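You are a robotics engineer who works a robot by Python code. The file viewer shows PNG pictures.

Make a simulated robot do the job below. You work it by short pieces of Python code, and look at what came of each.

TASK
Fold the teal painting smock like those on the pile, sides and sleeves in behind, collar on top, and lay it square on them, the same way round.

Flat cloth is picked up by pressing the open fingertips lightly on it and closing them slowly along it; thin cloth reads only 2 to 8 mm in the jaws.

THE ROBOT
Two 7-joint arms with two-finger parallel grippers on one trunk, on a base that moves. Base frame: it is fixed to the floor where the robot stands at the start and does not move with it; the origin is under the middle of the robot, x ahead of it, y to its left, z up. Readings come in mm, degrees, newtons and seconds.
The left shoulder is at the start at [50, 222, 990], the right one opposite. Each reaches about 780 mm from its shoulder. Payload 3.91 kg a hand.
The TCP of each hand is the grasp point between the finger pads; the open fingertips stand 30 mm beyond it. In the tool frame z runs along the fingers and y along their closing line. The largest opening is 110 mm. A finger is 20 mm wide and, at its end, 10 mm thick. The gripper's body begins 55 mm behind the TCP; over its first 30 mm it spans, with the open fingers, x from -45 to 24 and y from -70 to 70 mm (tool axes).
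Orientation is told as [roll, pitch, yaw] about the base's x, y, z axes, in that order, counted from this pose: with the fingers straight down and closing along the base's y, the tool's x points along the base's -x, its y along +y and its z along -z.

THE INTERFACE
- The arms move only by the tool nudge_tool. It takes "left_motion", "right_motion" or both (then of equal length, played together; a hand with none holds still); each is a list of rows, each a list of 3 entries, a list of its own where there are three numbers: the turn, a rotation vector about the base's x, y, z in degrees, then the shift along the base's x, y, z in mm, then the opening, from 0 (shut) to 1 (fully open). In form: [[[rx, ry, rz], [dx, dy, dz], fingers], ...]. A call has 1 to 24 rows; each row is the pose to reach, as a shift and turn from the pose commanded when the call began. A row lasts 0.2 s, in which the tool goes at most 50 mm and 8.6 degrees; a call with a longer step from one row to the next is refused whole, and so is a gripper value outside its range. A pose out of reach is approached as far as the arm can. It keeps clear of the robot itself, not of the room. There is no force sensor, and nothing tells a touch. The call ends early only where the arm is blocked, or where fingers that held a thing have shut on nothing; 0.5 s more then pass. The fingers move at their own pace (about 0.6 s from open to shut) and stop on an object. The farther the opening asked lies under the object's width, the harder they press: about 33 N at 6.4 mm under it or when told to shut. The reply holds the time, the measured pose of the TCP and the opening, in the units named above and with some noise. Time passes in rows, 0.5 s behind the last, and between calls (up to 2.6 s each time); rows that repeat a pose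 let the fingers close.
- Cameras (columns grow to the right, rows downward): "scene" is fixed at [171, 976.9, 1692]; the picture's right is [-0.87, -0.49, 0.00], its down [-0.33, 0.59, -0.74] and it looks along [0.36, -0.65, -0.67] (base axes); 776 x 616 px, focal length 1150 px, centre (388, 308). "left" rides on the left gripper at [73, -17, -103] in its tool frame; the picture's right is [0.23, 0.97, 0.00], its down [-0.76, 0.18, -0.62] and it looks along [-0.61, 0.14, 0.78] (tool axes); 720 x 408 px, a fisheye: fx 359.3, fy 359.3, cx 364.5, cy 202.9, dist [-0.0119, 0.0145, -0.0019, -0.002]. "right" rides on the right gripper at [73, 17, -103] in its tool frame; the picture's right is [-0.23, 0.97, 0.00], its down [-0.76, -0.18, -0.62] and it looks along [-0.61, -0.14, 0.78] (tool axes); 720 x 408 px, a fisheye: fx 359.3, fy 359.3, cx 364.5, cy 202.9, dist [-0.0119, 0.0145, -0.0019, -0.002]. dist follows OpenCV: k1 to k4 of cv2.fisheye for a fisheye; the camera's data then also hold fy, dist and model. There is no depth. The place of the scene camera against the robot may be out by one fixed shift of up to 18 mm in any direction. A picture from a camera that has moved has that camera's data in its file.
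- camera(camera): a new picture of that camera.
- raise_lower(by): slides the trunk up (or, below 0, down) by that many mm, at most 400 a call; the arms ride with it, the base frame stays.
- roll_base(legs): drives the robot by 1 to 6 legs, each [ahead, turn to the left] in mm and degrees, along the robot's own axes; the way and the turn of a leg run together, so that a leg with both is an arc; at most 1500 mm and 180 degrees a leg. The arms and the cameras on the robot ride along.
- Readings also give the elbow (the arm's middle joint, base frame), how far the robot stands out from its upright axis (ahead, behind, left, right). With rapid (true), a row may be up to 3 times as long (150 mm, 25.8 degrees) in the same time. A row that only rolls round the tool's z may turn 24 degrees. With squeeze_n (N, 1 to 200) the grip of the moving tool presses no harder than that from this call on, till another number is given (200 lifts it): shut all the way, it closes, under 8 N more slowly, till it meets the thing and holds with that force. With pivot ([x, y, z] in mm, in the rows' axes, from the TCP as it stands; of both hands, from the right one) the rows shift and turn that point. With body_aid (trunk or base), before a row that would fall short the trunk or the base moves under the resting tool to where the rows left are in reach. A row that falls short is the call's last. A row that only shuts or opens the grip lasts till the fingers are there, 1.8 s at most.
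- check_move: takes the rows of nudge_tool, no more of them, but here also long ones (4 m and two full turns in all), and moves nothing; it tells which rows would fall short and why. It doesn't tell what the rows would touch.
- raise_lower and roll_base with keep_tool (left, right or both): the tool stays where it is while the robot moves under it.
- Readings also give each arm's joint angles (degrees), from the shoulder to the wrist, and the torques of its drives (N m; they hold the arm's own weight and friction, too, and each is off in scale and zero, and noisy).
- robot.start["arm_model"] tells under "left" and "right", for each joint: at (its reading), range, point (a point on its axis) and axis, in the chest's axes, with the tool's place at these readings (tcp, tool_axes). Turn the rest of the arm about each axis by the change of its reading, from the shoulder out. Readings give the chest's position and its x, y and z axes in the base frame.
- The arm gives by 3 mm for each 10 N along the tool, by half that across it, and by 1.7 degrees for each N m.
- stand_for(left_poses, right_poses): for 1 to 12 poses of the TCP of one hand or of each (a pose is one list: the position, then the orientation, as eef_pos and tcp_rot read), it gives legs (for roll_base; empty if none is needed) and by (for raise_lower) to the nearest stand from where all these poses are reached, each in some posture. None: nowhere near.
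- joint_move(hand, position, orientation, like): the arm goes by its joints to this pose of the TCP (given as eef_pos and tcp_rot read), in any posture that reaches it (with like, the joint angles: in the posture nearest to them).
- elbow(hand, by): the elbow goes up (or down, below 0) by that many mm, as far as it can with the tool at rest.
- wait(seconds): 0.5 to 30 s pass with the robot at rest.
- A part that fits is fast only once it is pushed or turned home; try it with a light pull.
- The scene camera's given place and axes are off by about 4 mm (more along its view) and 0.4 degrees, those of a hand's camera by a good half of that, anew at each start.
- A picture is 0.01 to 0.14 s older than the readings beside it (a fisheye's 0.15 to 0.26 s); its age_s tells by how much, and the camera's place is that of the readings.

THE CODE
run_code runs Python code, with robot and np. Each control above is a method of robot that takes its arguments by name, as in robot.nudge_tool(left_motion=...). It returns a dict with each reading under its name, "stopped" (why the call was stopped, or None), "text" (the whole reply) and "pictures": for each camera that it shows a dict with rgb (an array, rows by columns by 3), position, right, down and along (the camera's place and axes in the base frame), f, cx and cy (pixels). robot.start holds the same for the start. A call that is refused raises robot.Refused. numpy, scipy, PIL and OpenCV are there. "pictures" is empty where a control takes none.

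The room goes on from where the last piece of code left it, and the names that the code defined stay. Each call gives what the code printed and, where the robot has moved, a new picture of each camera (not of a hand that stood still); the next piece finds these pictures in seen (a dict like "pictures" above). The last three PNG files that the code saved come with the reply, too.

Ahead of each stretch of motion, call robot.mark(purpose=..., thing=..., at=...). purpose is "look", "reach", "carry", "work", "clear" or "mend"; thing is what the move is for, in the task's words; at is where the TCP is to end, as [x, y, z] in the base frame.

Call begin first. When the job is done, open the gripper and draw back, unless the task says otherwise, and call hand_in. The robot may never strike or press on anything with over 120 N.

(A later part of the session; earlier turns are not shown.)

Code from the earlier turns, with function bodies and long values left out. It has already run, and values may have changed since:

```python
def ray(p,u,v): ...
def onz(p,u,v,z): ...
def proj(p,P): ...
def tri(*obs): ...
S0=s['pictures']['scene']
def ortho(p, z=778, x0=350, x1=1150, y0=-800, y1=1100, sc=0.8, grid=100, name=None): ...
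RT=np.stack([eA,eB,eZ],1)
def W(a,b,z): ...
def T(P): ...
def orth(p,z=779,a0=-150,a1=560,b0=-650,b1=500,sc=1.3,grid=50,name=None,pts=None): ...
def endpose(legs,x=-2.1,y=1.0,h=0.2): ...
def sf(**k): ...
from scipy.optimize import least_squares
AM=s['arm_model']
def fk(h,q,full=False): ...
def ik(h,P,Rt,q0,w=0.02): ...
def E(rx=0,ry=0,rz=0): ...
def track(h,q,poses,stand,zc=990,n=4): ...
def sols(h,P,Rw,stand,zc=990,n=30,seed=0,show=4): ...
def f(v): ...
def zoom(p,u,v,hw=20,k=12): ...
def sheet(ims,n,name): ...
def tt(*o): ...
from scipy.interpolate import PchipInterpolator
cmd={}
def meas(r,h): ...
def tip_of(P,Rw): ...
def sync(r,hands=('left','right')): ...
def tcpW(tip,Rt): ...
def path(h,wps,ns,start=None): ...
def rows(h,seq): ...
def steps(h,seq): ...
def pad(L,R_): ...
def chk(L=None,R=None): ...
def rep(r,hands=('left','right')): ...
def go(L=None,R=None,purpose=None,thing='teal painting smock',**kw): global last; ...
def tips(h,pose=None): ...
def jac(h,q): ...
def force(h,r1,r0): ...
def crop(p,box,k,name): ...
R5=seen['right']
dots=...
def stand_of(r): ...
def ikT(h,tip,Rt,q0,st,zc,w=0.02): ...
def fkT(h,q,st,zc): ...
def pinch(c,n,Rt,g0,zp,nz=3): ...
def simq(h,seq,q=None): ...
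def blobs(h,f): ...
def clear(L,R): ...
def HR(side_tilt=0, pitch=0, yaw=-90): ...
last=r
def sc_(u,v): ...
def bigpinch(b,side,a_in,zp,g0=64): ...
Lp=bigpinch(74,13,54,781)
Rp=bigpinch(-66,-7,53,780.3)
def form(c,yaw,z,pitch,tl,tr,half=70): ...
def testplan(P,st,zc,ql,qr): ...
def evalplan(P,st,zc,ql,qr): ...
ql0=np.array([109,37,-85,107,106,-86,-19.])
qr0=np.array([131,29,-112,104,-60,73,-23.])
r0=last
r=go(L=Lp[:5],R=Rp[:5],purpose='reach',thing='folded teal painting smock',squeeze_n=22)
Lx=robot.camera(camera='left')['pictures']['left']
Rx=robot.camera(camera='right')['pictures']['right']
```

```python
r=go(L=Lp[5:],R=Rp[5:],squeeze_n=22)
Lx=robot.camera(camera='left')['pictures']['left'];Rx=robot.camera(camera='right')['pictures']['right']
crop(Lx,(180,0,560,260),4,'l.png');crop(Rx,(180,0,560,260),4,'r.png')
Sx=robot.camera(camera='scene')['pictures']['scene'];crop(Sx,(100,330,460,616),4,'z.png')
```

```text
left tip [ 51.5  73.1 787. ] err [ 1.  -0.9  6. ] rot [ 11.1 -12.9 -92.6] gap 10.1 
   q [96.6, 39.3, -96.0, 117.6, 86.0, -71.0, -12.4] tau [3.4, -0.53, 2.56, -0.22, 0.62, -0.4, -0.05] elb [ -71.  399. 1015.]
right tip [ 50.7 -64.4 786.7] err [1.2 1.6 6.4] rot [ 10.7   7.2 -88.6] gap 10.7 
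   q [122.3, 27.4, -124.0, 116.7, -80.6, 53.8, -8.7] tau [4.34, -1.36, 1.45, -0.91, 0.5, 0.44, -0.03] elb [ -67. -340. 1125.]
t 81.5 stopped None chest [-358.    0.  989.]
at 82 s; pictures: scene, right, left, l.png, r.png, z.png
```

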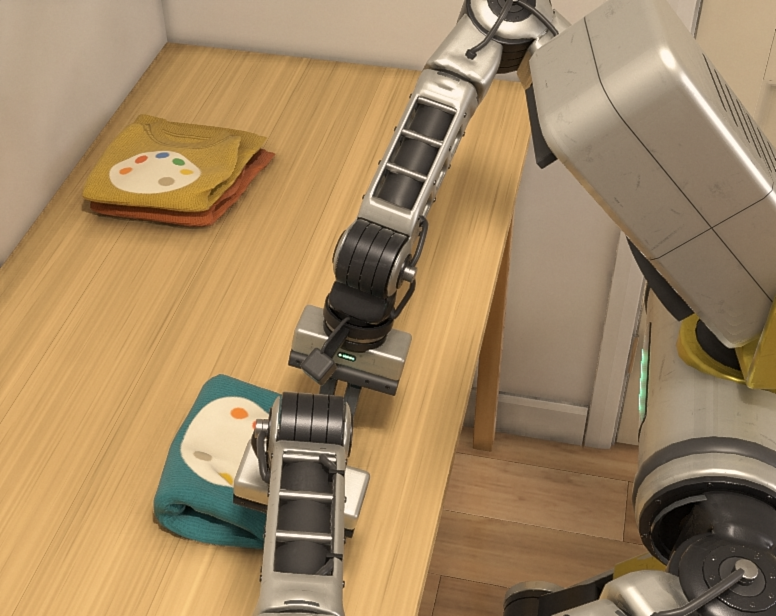

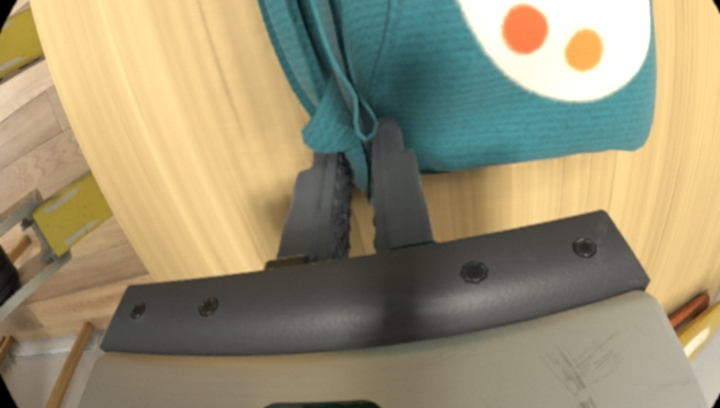

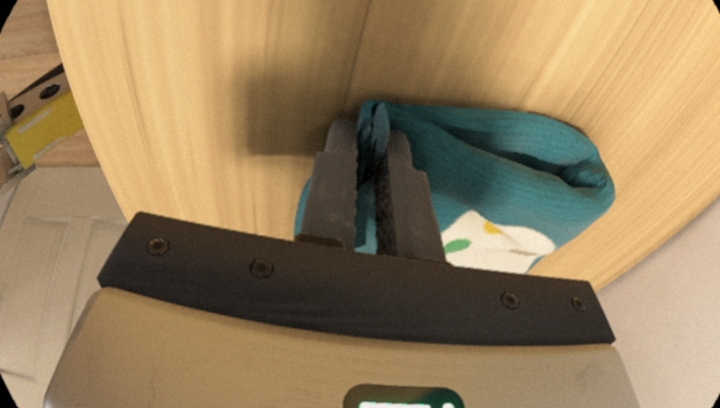

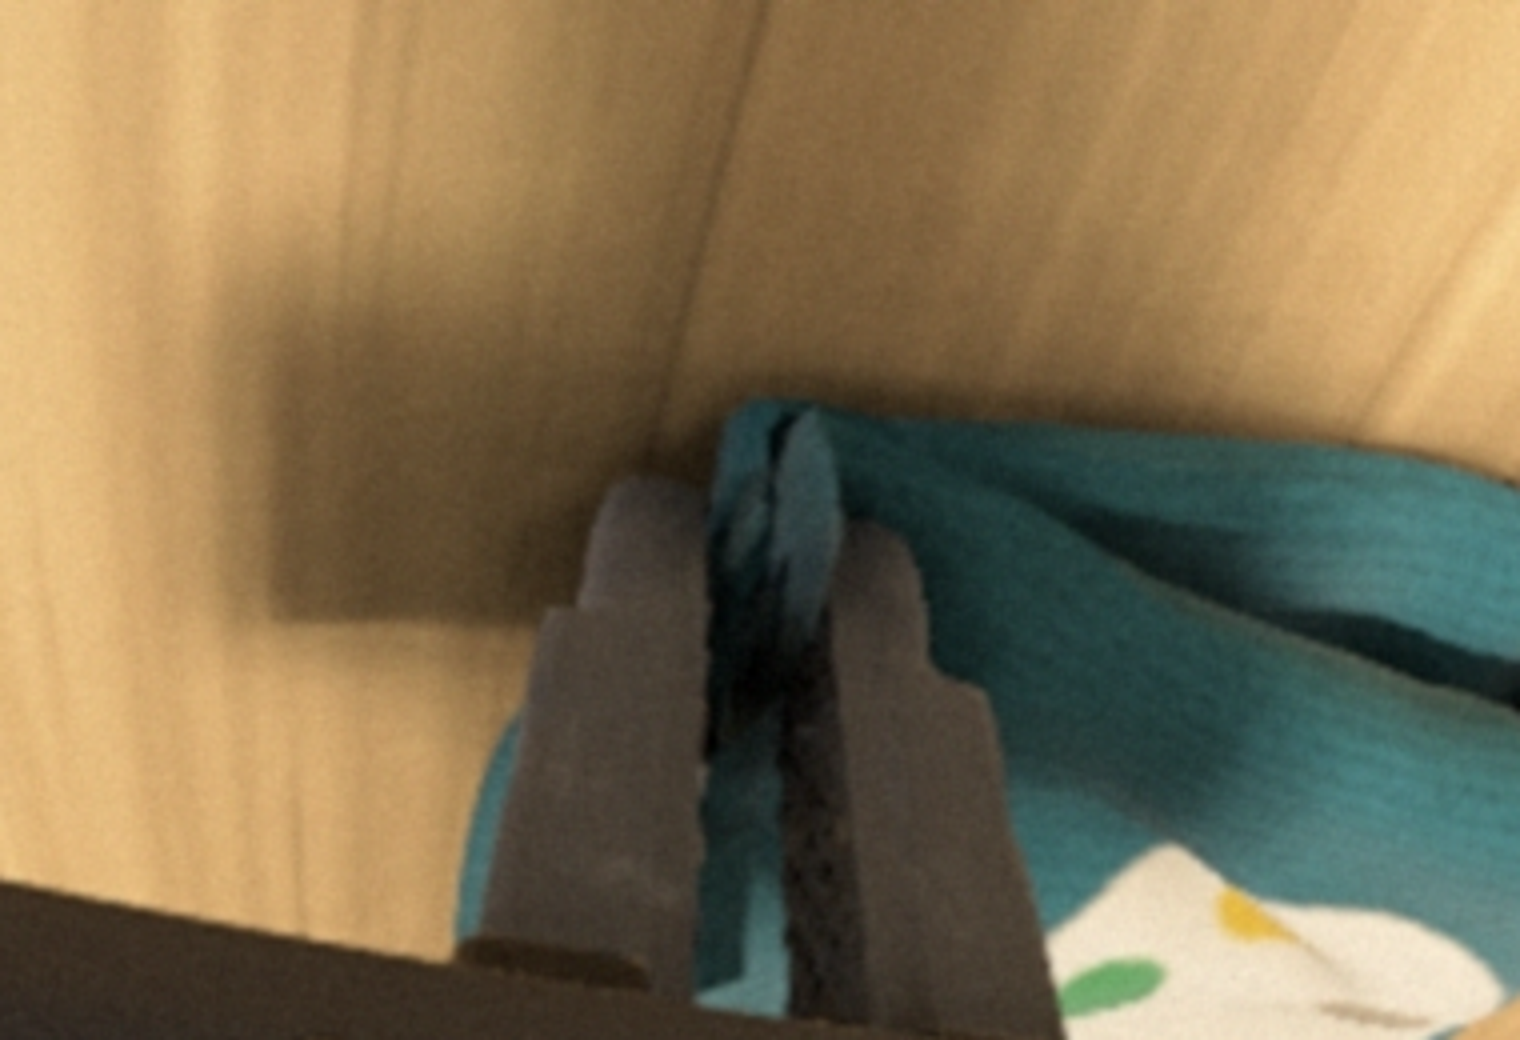

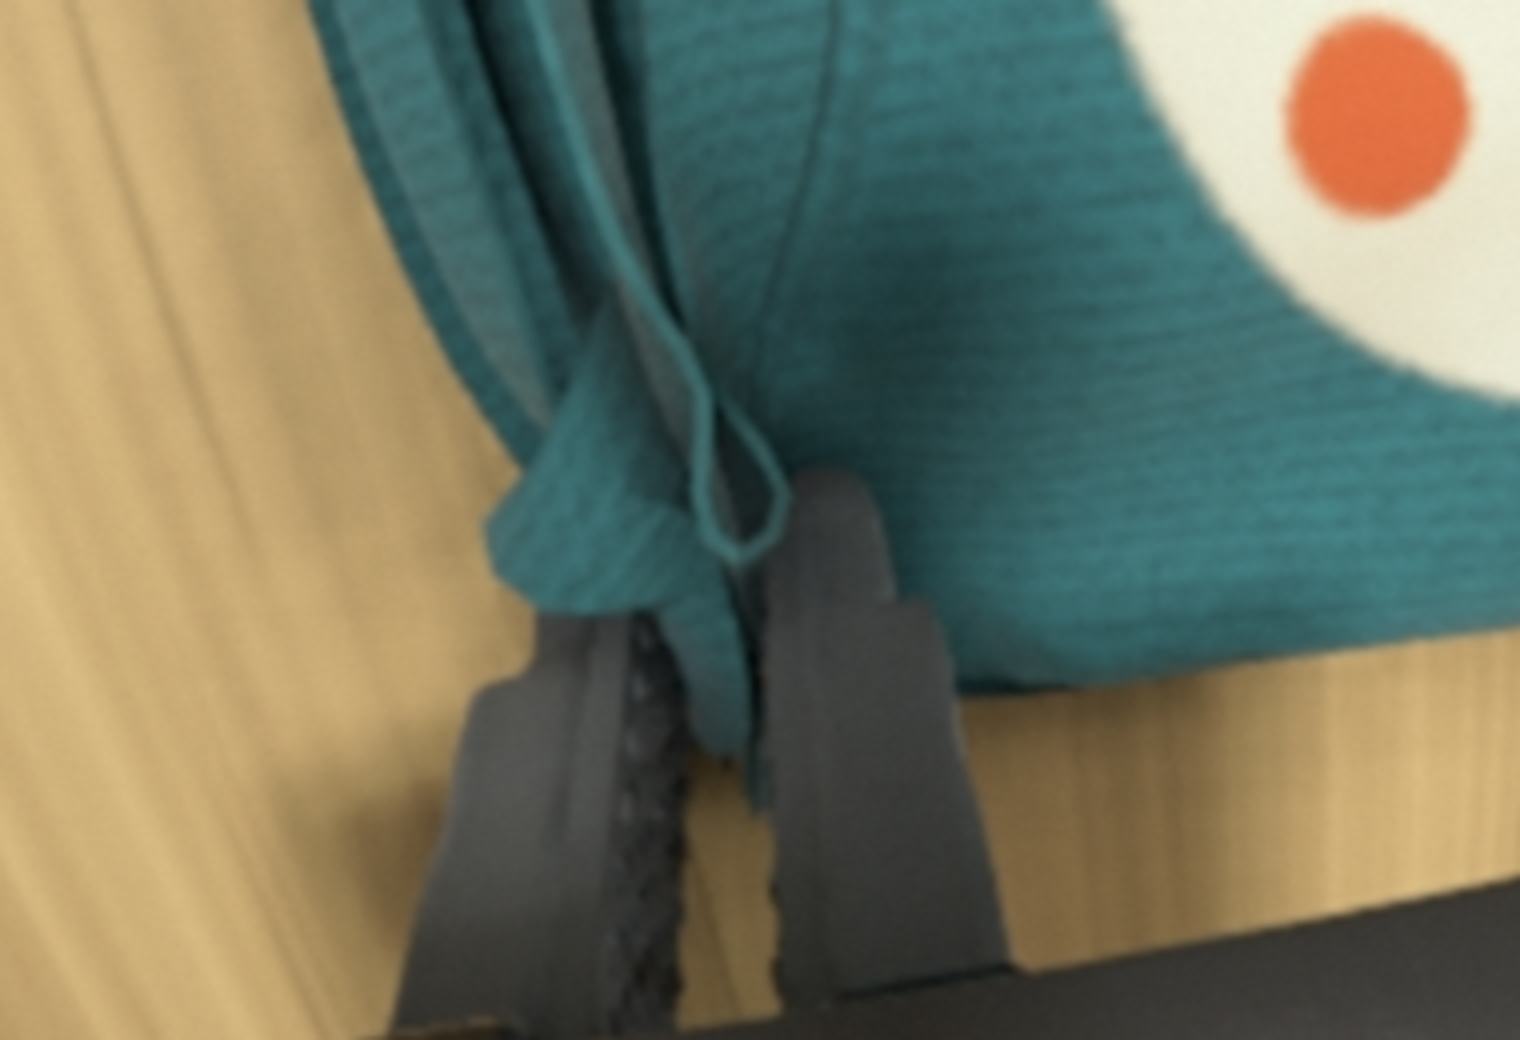

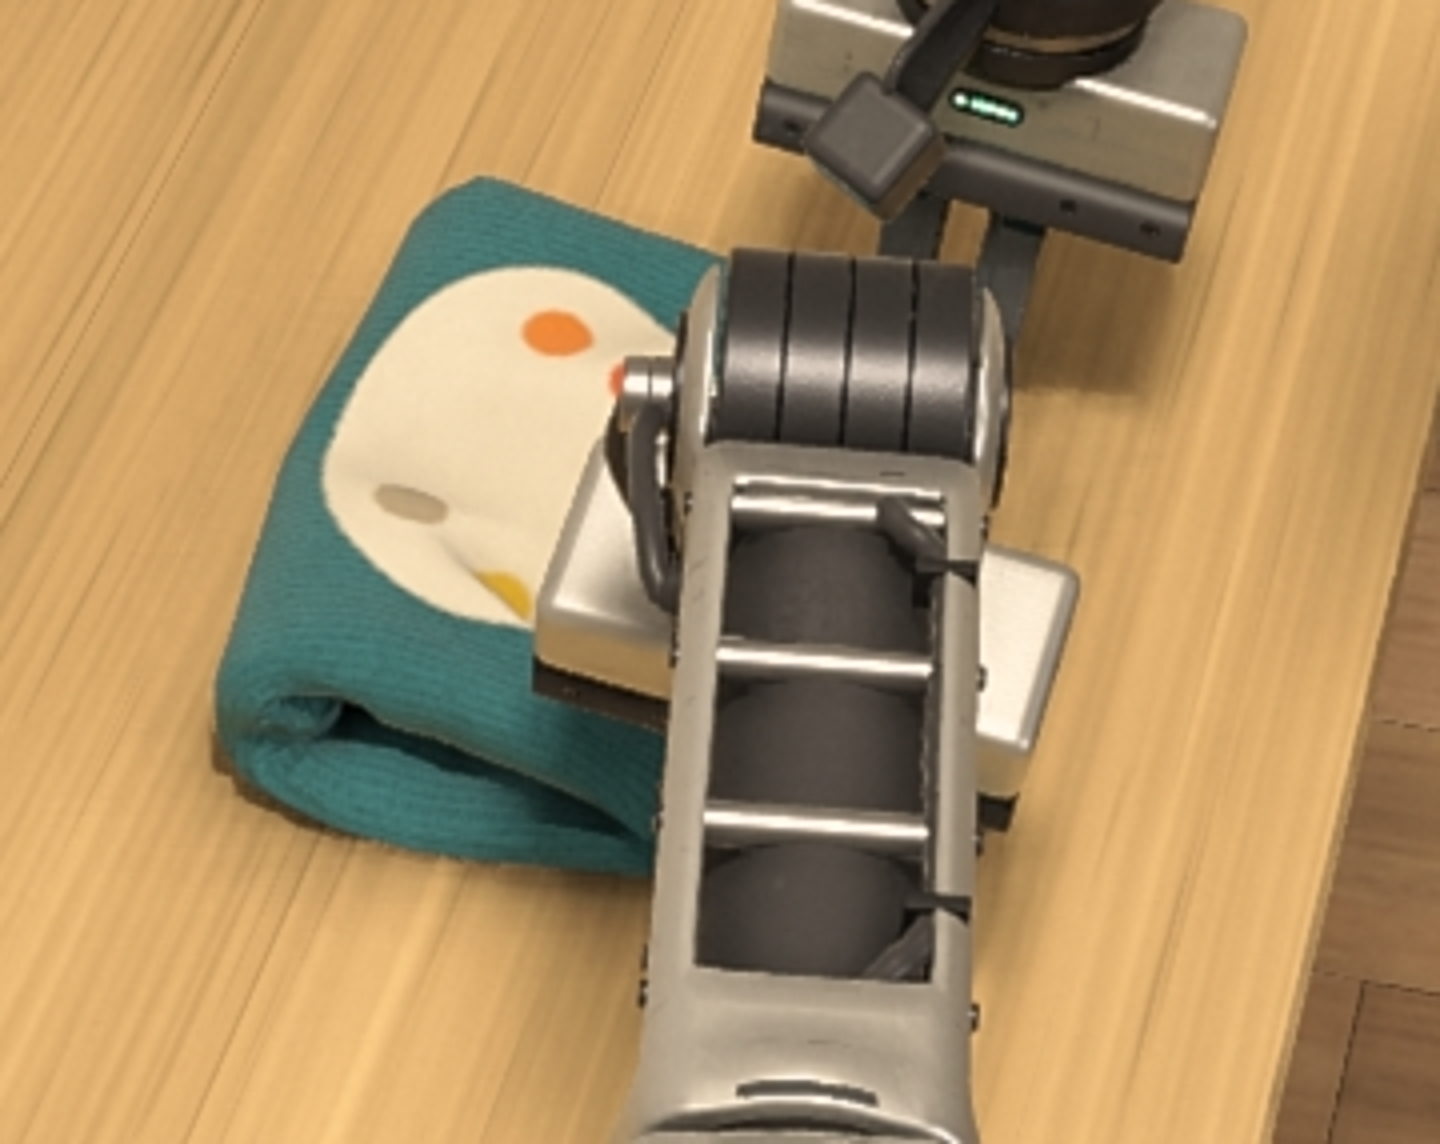

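```python
Ls=path('left',[((54,74,805),HR(13,9),0),((68,74,855),HR(14,6),0),((85,74,905),HR(15,3),0)],[2,3,3])
Rs=path('right',[((53,-66,805),HR(-7,9),0),((67,-66,855),HR(-7,6),0),((84,-66,905),HR(-7,3),0)],[2,3,3])
r=go(L=Ls,R=Rs,purpose='carry',thing='folded teal painting smock')
Sx=robot.camera(camera='scene')['pictures']['scene'];crop(Sx,(100,300,460,616),4,'z.png')
```

```text
left tip [ 85.3  74.2 905.1] err [0.3 0.2 0.1] rot [  3.3 -15.  -90.8] gap 9.1 
   q [105.6, 34.5, -86.3, 98.1, 108.3, -85.4, -25.5] tau [7.6, 0.38, 5.76, -1.03, 0.3, 0.34, 0.1] elb [ -65.  378. 1060.]
right tip [ 83.9 -66.  906.4] err [-0.1 -0.   1.4] rot [  3.    6.9 -89.7] gap 9.4 
   q [126.9, 26.9, -112.8, 96.3, -57.3, 75.7, -28.7] tau [8.07, -0.93, 4.4, -3.58, -0.05, -0.26, 0.08] elb [ -80. -336. 1148.]
t 84.4 stopped None chest [-357.    0.  990.]
at 84 s; pictures: scene, right, left, z.png
```

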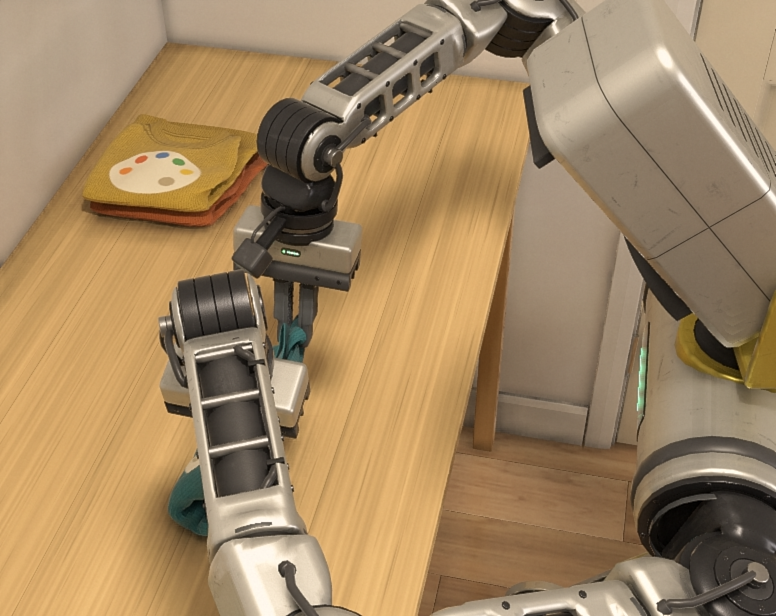

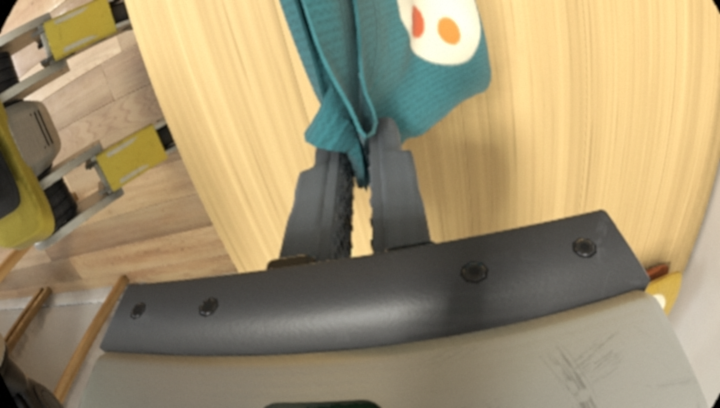

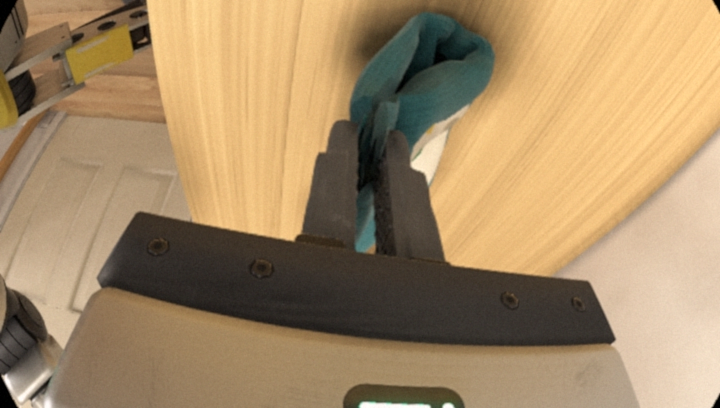

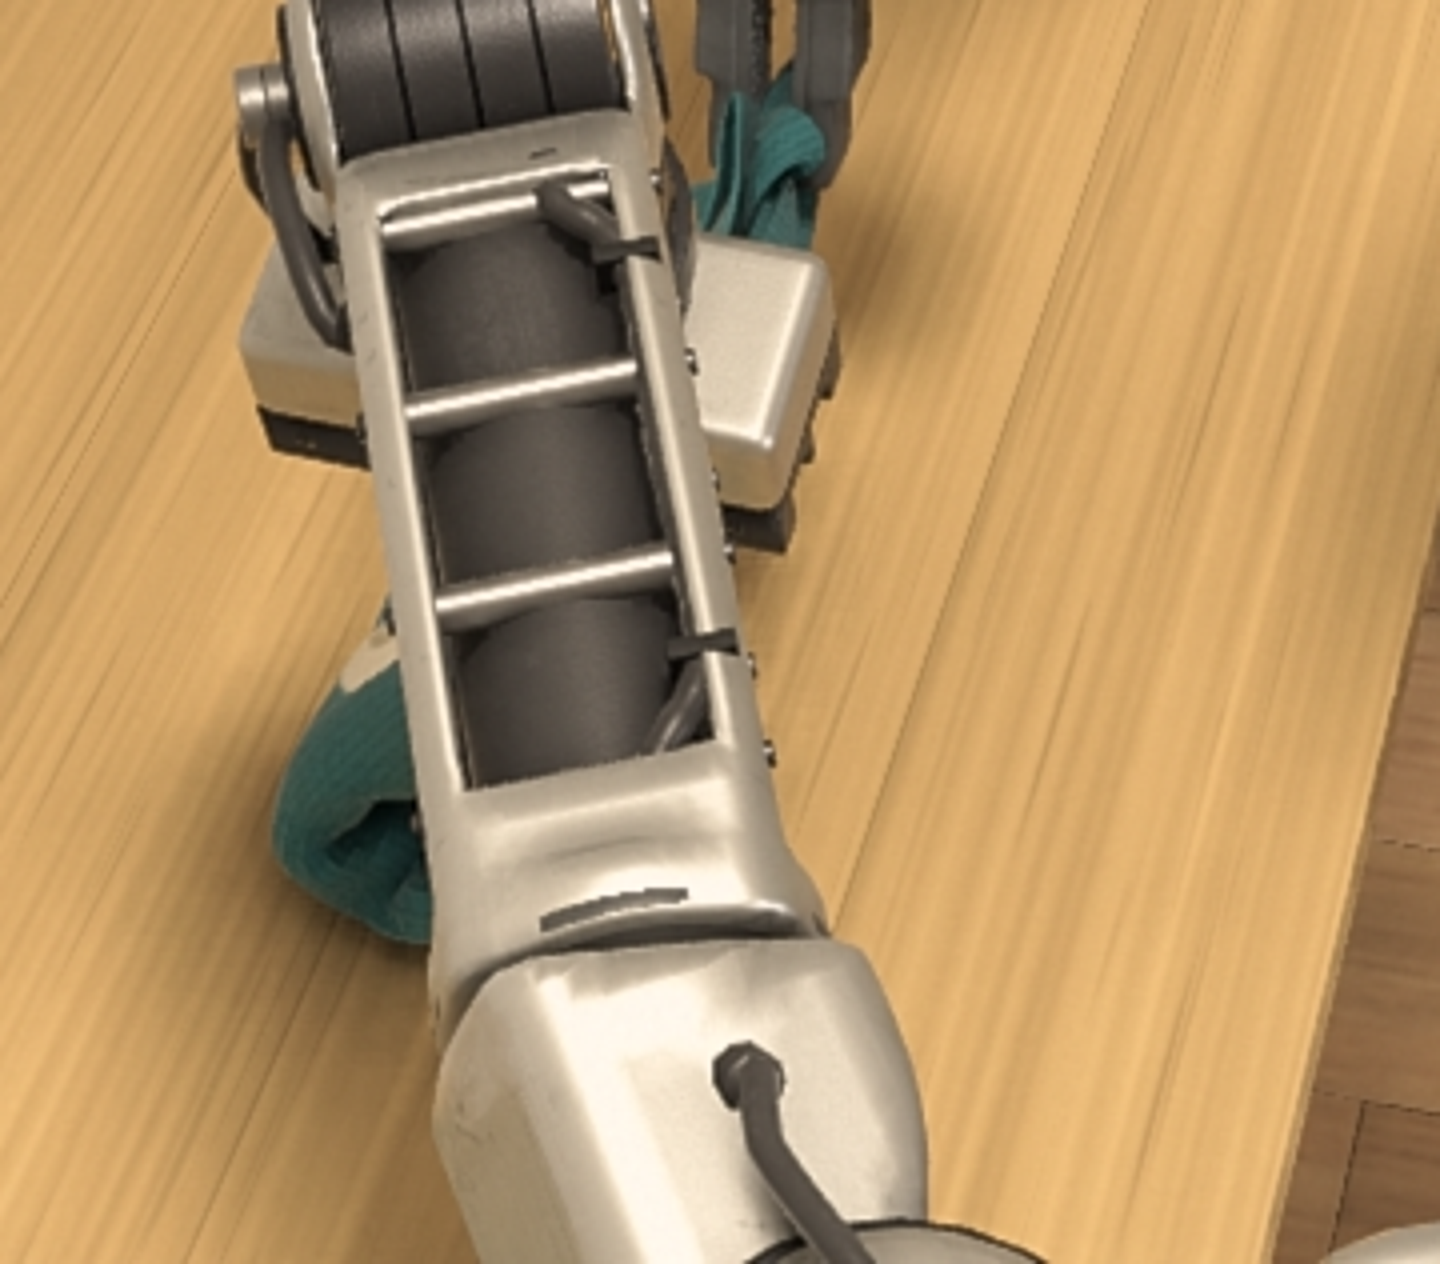

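```python
Lx=robot.camera(camera='left')['pictures']['left'];Rx=robot.camera(camera='right')['pictures']['right']
print('skirting foot',T(onz(S0,520,435,0)).round(),T(onz(Sx,584,444,0)).round(),'door frame foot',T(onz(Sx,590,447,0)).round(),T(onz(Sx,612,449,0)).round(),'door foot',T(onz(S0,700,458,0)).round(),T(onz(S0,770,465,0)).round())
print('wall corner',T(onz(S0,168,43,781)).round())
orth(Lx,z=0,a0=-1500,a1=200,b0=-1000,b1=700,sc=0.6,grid=100,name='l.png')
orth(Rx,z=0,a0=-1500,a1=200,b0=-1000,b1=700,sc=0.6,grid=100,name='r.png')
print(last['stands out'],T(Lx['position']),T(Rx['position']))
```

```text
skirting foot [-110. -803.   -0.] [-235. -806.    0.] door frame foot [-247. -801.    0.] [-289. -805.    0.] door foot [-455. -818.   -0.] [-586. -828.    0.]
wall corner [ 510. -803.  781.]
[500.0, 290.0, 440.0, 410.0] [  62.45419231  180.22118039 1013.6       ] [  95.24715522  -10.94346483 1047.7       ]
at 84 s; pictures: l.png, r.png
```

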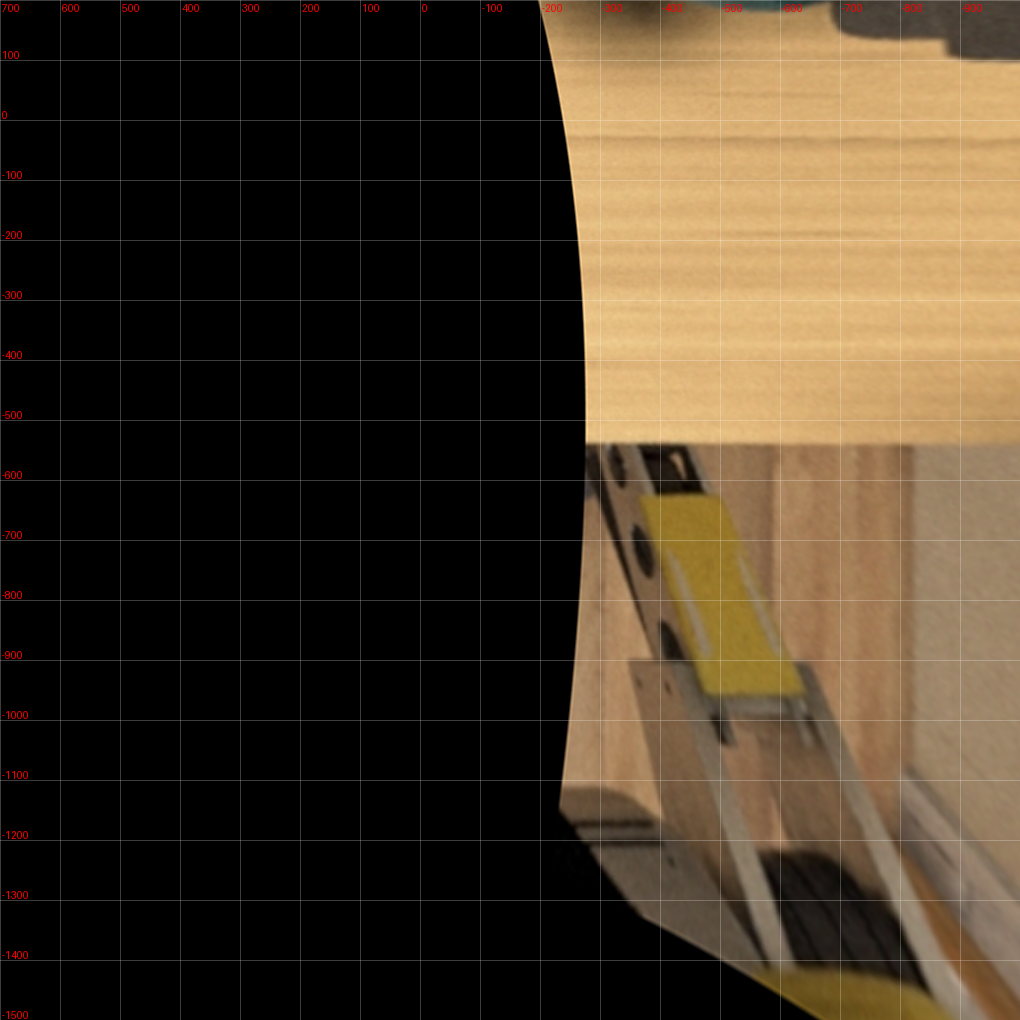

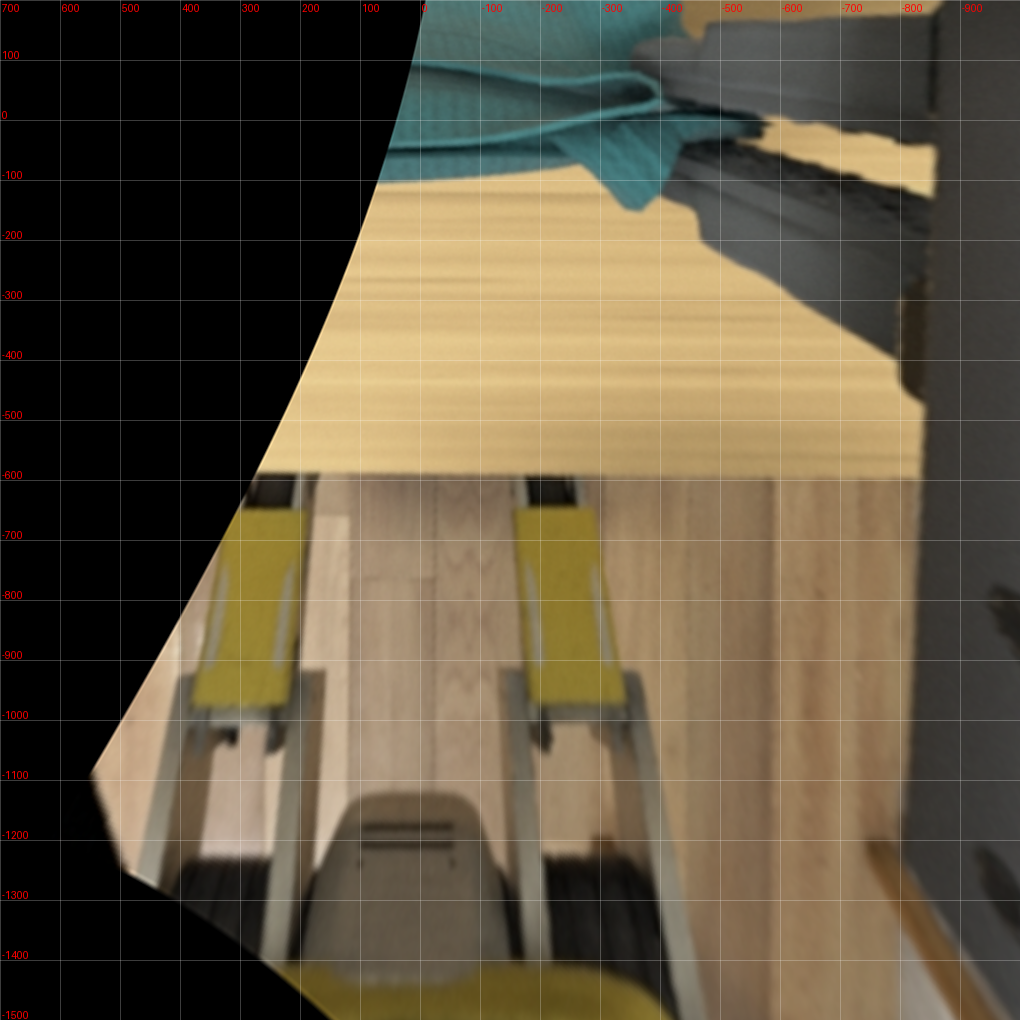

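```python
robot.mark(purpose='carry',thing='folded teal painting smock',at=[float(x) for x in tcpW((84,-66,1030),HR(-7,3))[0]])
r=robot.raise_lower(by=125);last=r;sync(r);rep(r);print(stand_of(r))
st,zc=stand_of(r)
def formseq(keys,ns):
    keys=np.array(keys,float);ts=np.r_[0,np.cumsum(ns)];K=PchipInterpolator(ts,keys)(np.arange(1,ts[-1]+1))
    F=[form(k[:2],*k[2:]) for k in K]
    return [f[0] for f in F],[f[1] for f in F]
k0=[84.5,4,0,1030,3,15,-7,70]
cH=np.array(st[:2])+E(rz=st[2])[:2,:2]@[552,25]
Ls,Rs=formseq([k0,[(84.5+cH[0])/2-5,15,43,1032,10,23,1,70],[*cH,86+st[2],1032,20,33,10,70]],[8,8])
clear(Ls,Rs);chk(L=Ls,R=Rs)
```

```text
left tip [  85.4   74.3 1028.5] err [0. 0. 0.] rot [  3.3 -15.  -90.7] gap 9.1 
   q [106.0, 34.6, -87.0, 98.2, 108.5, -84.9, -25.6] tau [8.45, -0.71, 5.98, -1.52, 0.45, 0.16, 0.0] elb [ -65.  379. 1186.]
right tip [  84.4  -66.  1029.9] err [0. 0. 0.] rot [  3.    6.9 -89.7] gap 9.4 
   q [127.4, 26.7, -113.7, 96.4, -56.8, 75.1, -29.0] tau [8.71, 0.05, 4.45, -4.29, 0.09, -0.03, -0.02] elb [ -80. -336. 1275.]
t 86.5 stopped None chest [-357.    0. 1115.]
((np.float64(-356.926627788961), np.float64(0.2690263936751621), np.float64(0.7058322315057006)), np.float64(1114.9))
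clear [24 24 23 23 22 22 22 21 21 20 19 18 18 17 16 16] ikerr 0.0 0.0
 qL [ 117.   11. -101.  101.   79.  -94.   77.] qR [ 106.    0.  -99.   37.  -64.   77. -139.]
L 16 [9.6 5.4]
R 16 [12.7  5.5]
every row is in reach
at 87 s; pictures: scene, right, left
```

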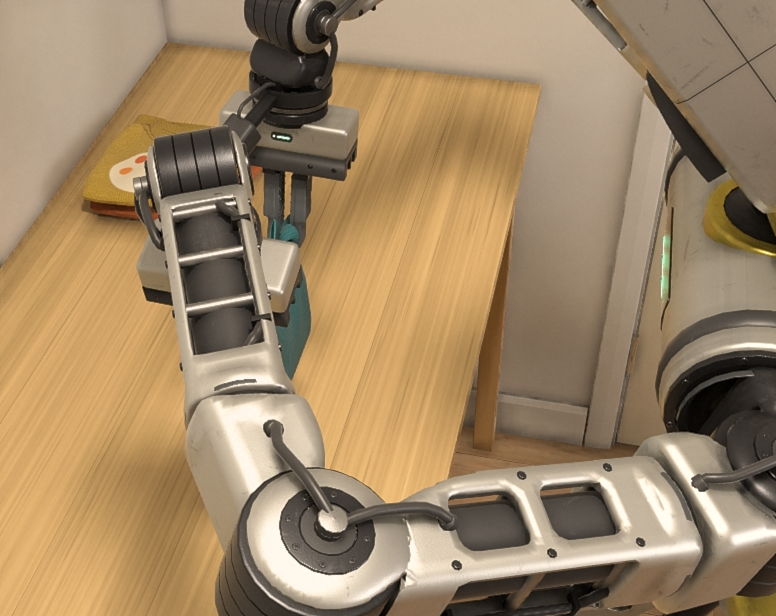

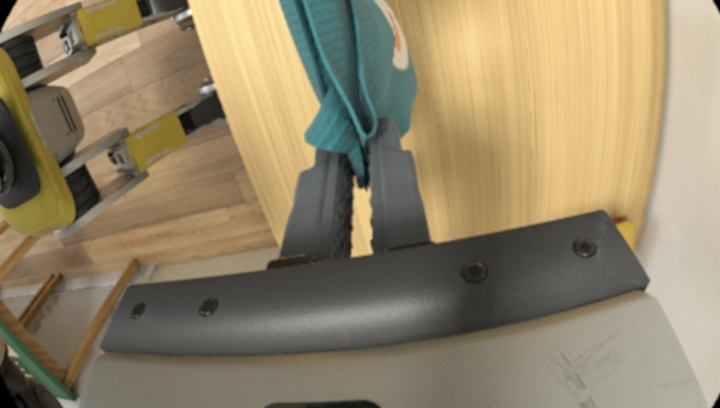

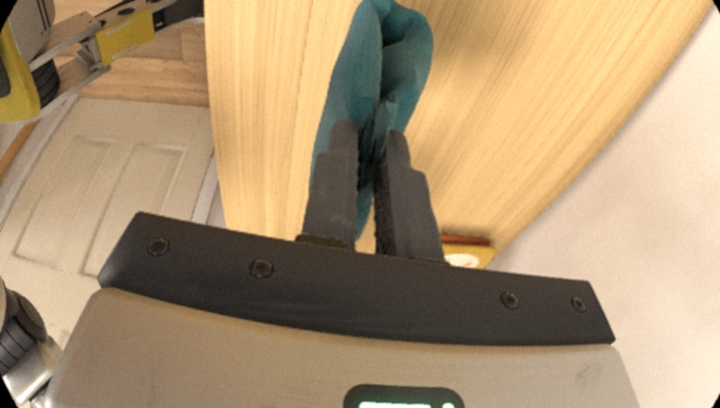

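```python
r=go(L=Ls,R=Rs,purpose='carry',thing='folded teal painting smock')
print(r['stands out'],r['robot x, y, heading'])
Sx=robot.camera(camera='scene')['pictures']['scene']
```

```text
left tip [ 125.    35.7 1032.7] err [ 0.2 -0.4  0.7] rot [ 23.2 -30.8 -16.1] gap 8.6 
   q [117.0, 10.9, -100.9, 100.7, 79.6, -93.3, 76.7] tau [7.61, 3.46, 5.84, -2.06, -0.28, -0.25, 0.0] elb [ -45.  264. 1246.]
right tip [ 263.8   27.9 1032. ] err [-0.8 -0.1  0. ] rot [20.2 -9.4 -6.6] gap 9.1 
   q [105.7, 0.4, -98.5, 36.9, -65.5, 77.1, -138.2] tau [11.79, 0.96, 3.19, -2.31, 0.16, -0.61, -0.03] elb [ -17. -200. 1192.]
t 91.1 stopped None chest [-357.    0. 1114.]
[650.0, 290.0, 310.0, 290.0] [208.4, 241.6, 17.7]
at 91 s; pictures: scene, right, left
```

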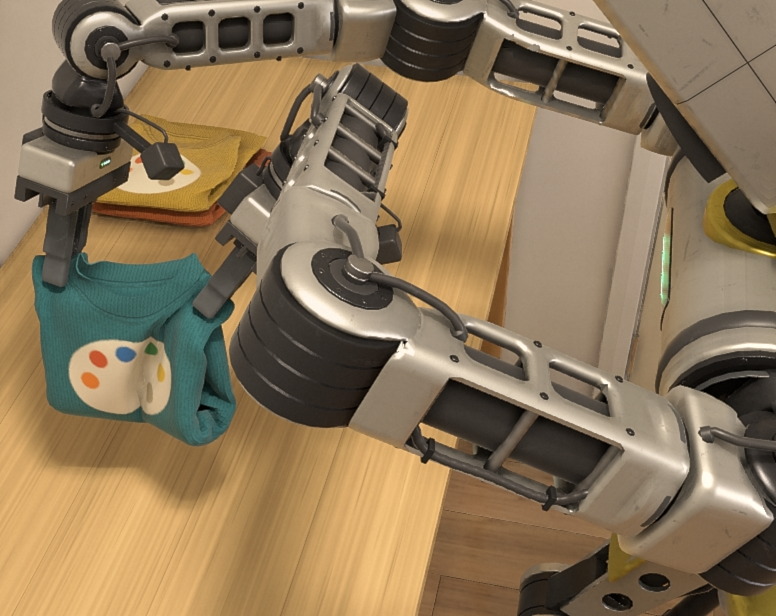

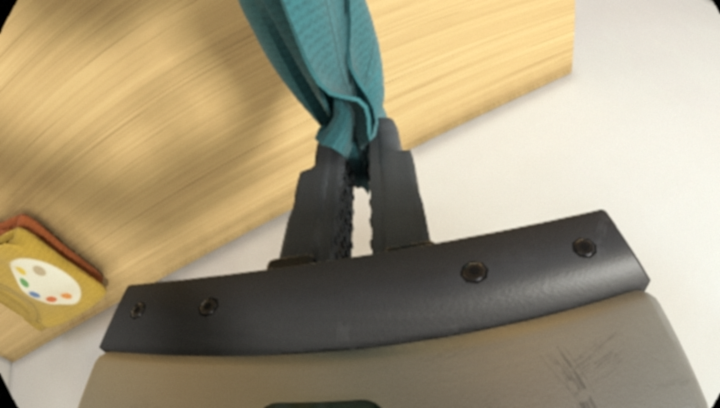

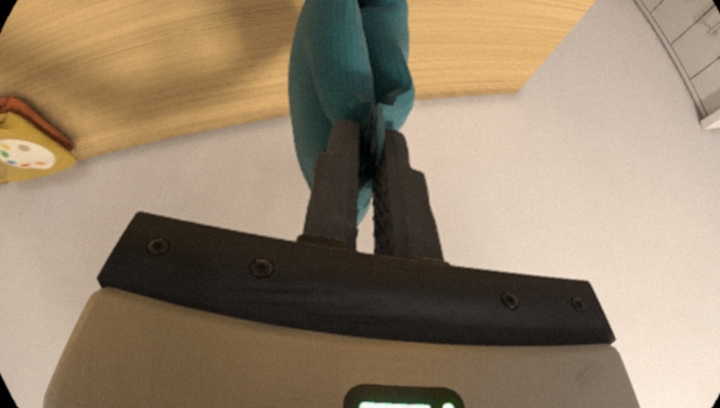

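```python
S7=Sx;R7=robot.camera(camera='right')['pictures']['right'];L7=robot.camera(camera='left')['pictures']['left']
crop(S7,(10,220,270,470),5,'z.png')
def onb(p,u,v,b):
    o,d=ray(p,u,v);o=T(o);d=d@RT;return o+d*(b-o[1])/d[1]
for uv in [(50,408),(110,420),(160,425),(195,444),(232,410)]:
    print(uv,[onb(S7,uv[0]+2.5,uv[1]+1.5,b).round() for b in (25,45,60)])
print('pile',tt(sc_(*dots['grey'][0]),(R7,40,269.5)),tt((R5,*dots['grey'][1]),(R7,40,269.5)))
```

```text
(50, 408) [array([315.,  25., 849.]), array([301.,  45., 874.]), array([290.,  60., 892.])]
(110, 420) [array([252.,  25., 846.]), array([239.,  45., 871.]), array([230.,  60., 889.])]
(160, 425) [array([199.,  25., 852.]), array([188.,  45., 876.]), array([180.,  60., 894.])]
(195, 444) [array([165.,  25., 832.]), array([155.,  45., 857.]), array([148.,  60., 875.])]
(232, 410) [array([122.,  25., 891.]), array([113.,  45., 914.]), array([106.,  60., 932.])]
pile (array([ 336.6, -364.7,  849. ]), [1.8, 1.8]) (array([ 351.4, -399.9,  823.4]), [0.6, 0.6])
at 92 s; pictures: z.png
```

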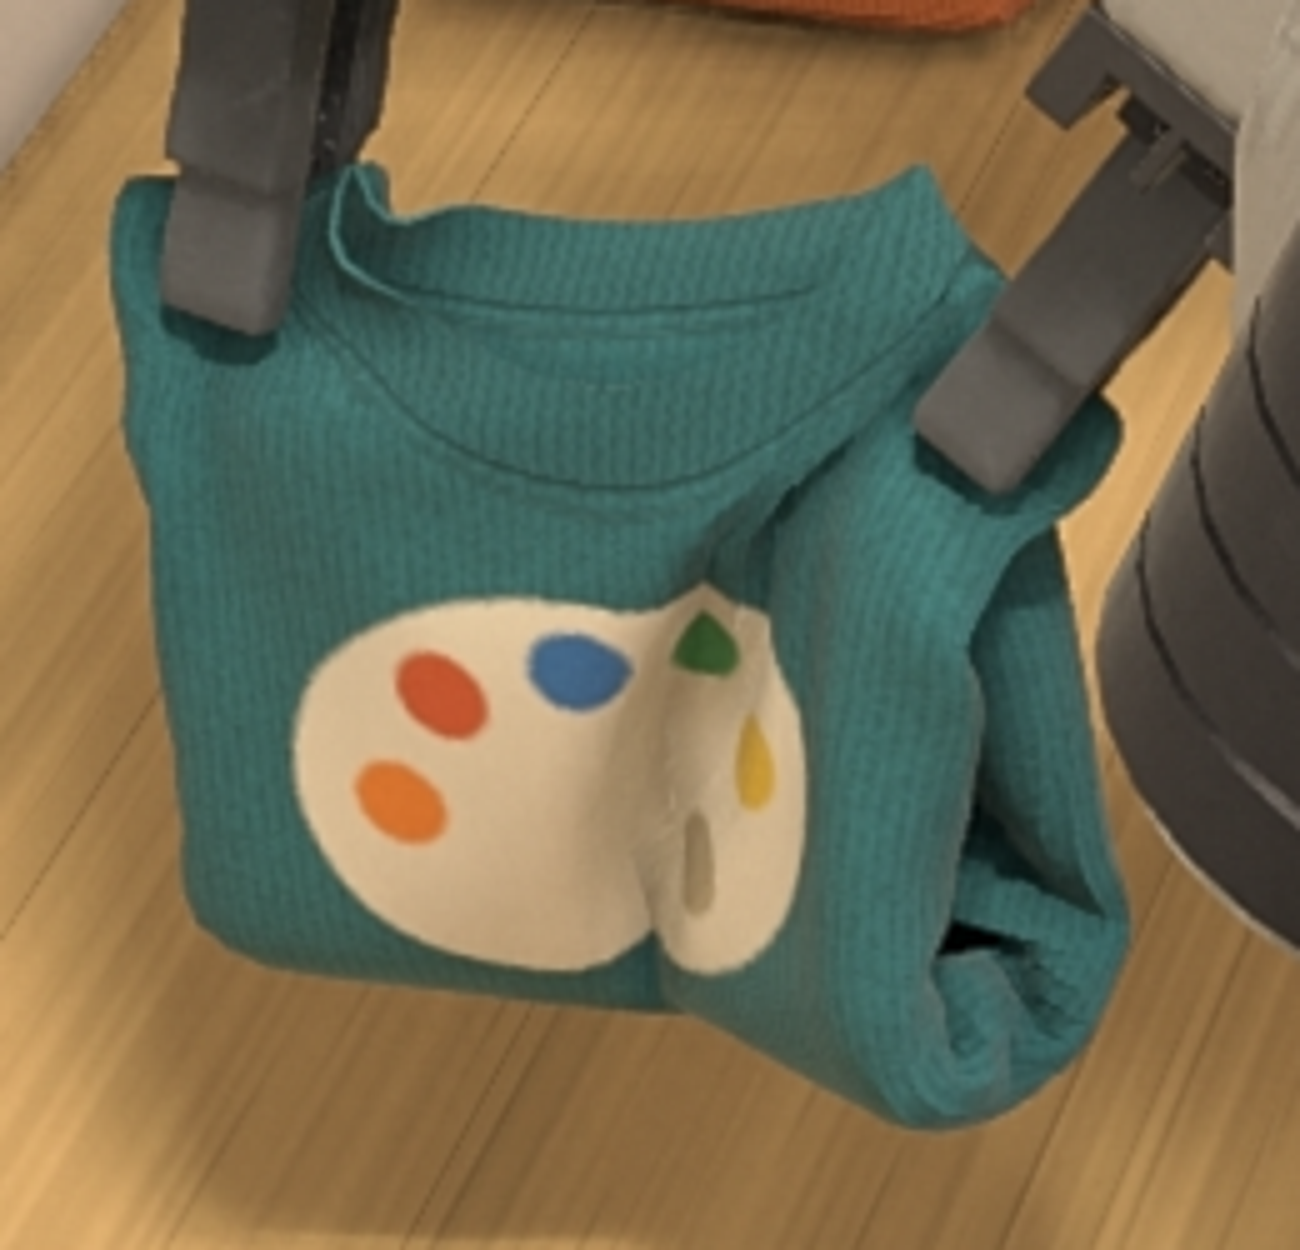

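```python
st,zc=stand_of(last)
def f(v):
    x,y,h=endpose([[0,75-st[2]],[-v[0],0],[-196,-75]],*st);return [y+392]
v=least_squares(f,[280]).x
legs=[[0,float(75-st[2])],[-float(v[0]),0],[-196,-75]]
print(legs,endpose(legs,*st))
robot.mark(purpose='carry',thing='folded teal painting smock',at=[float(x) for x in tcpW((432,-372,1032),cmd['right'][1])[0]])
r=robot.roll_base(legs=legs);last=r;sync(r);rep(r);print(stand_of(r),r['stands out'])
```

```text
[[0, 74.2941677684943], [-291.11359978306103, 0], [-196, -75]] (np.float64(-576.9324686223054), np.float64(-392.0), np.float64(0.0))
left tip [ -91.3 -373.  1032.8] err [0. 0. 0.] rot [ 23.1 -30.7 -17.7] gap 7.3 
   q [116.9, 10.8, -100.7, 100.5, 79.8, -93.6, 76.8] tau [8.12, 3.23, 5.67, -2.25, -0.25, -0.22, -0.15] elb [-253. -140. 1245.]
right tip [  48.1 -385.6 1032.5] err [0. 0. 0.] rot [20.2 -9.3 -8.5] gap 8.3 
   q [105.7, 0.1, -98.3, 36.3, -65.5, 77.4, -138.6] tau [11.32, 0.17, 2.99, -2.65, 0.16, -0.52, 0.11] elb [-241. -603. 1192.]
t 100.7 stopped None chest [-574. -392. 1114.]
((np.float64(-573.7338601931201), np.float64(-391.7532612090183), np.float64(-1.2792829894207518)), np.float64(1114.4)) [650.0, 290.0, 310.0, 290.0]
at 101 s; pictures: scene, right, left
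```

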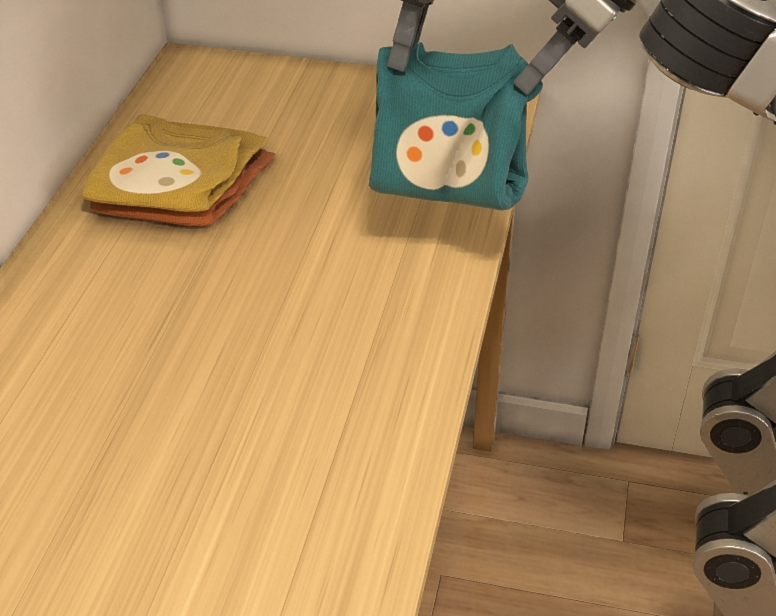

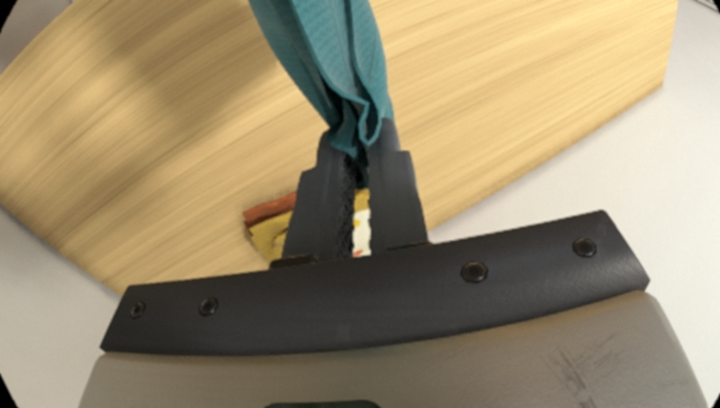

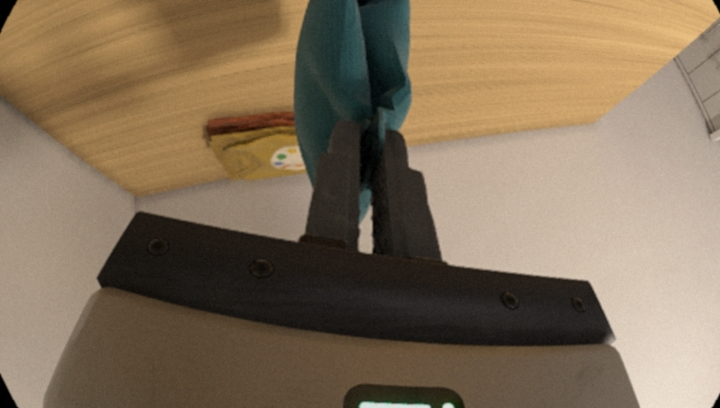

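```python
S8,L8,R8=seen['scene'],seen['left'],seen['right']
robot.mark(purpose='carry',thing='folded teal painting smock',at=[float(x) for x in tcpW((432,-375,1032),cmd['right'][1])[0]])
r=robot.roll_base(legs=[[381,1.3]]);last=r;sync(r);rep(r);print(stand_of(r),r['stands out'])
sheet([zoom(L8,255,145,hw=60,k=6),zoom(R8,280,222,hw=60,k=6)],2,'z.png')
```

```text
left tip [ 291.5 -364.1 1032. ] err [0. 0. 0.] rot [ 23.1 -30.5 -16.3] gap 7.3 
   q [116.9, 10.8, -100.7, 100.4, 79.8, -93.6, 76.7] tau [7.87, 2.17, 5.65, -1.88, -0.26, -0.28, -0.13] elb [ 123. -136. 1245.]
right tip [ 431.  -373.  1031.6] err [0. 0. 0.] rot [20.2 -9.2 -7. ] gap 8.3 
   q [105.6, 0.1, -98.3, 36.2, -65.5, 77.4, -138.7] tau [11.84, 0.28, 3.1, -2.23, 0.21, -0.53, 0.1] elb [ 146. -597. 1192.]
t 103.0 stopped None chest [-190. -395. 1114.]
((np.float64(-190.33779988285323), np.float64(-395.38519438106795), np.float64(0.21296535846664152)), np.float64(1114.4)) [650.0, 290.0, 310.0, 290.0]
at 103 s; pictures: scene, right, left, z.png
```

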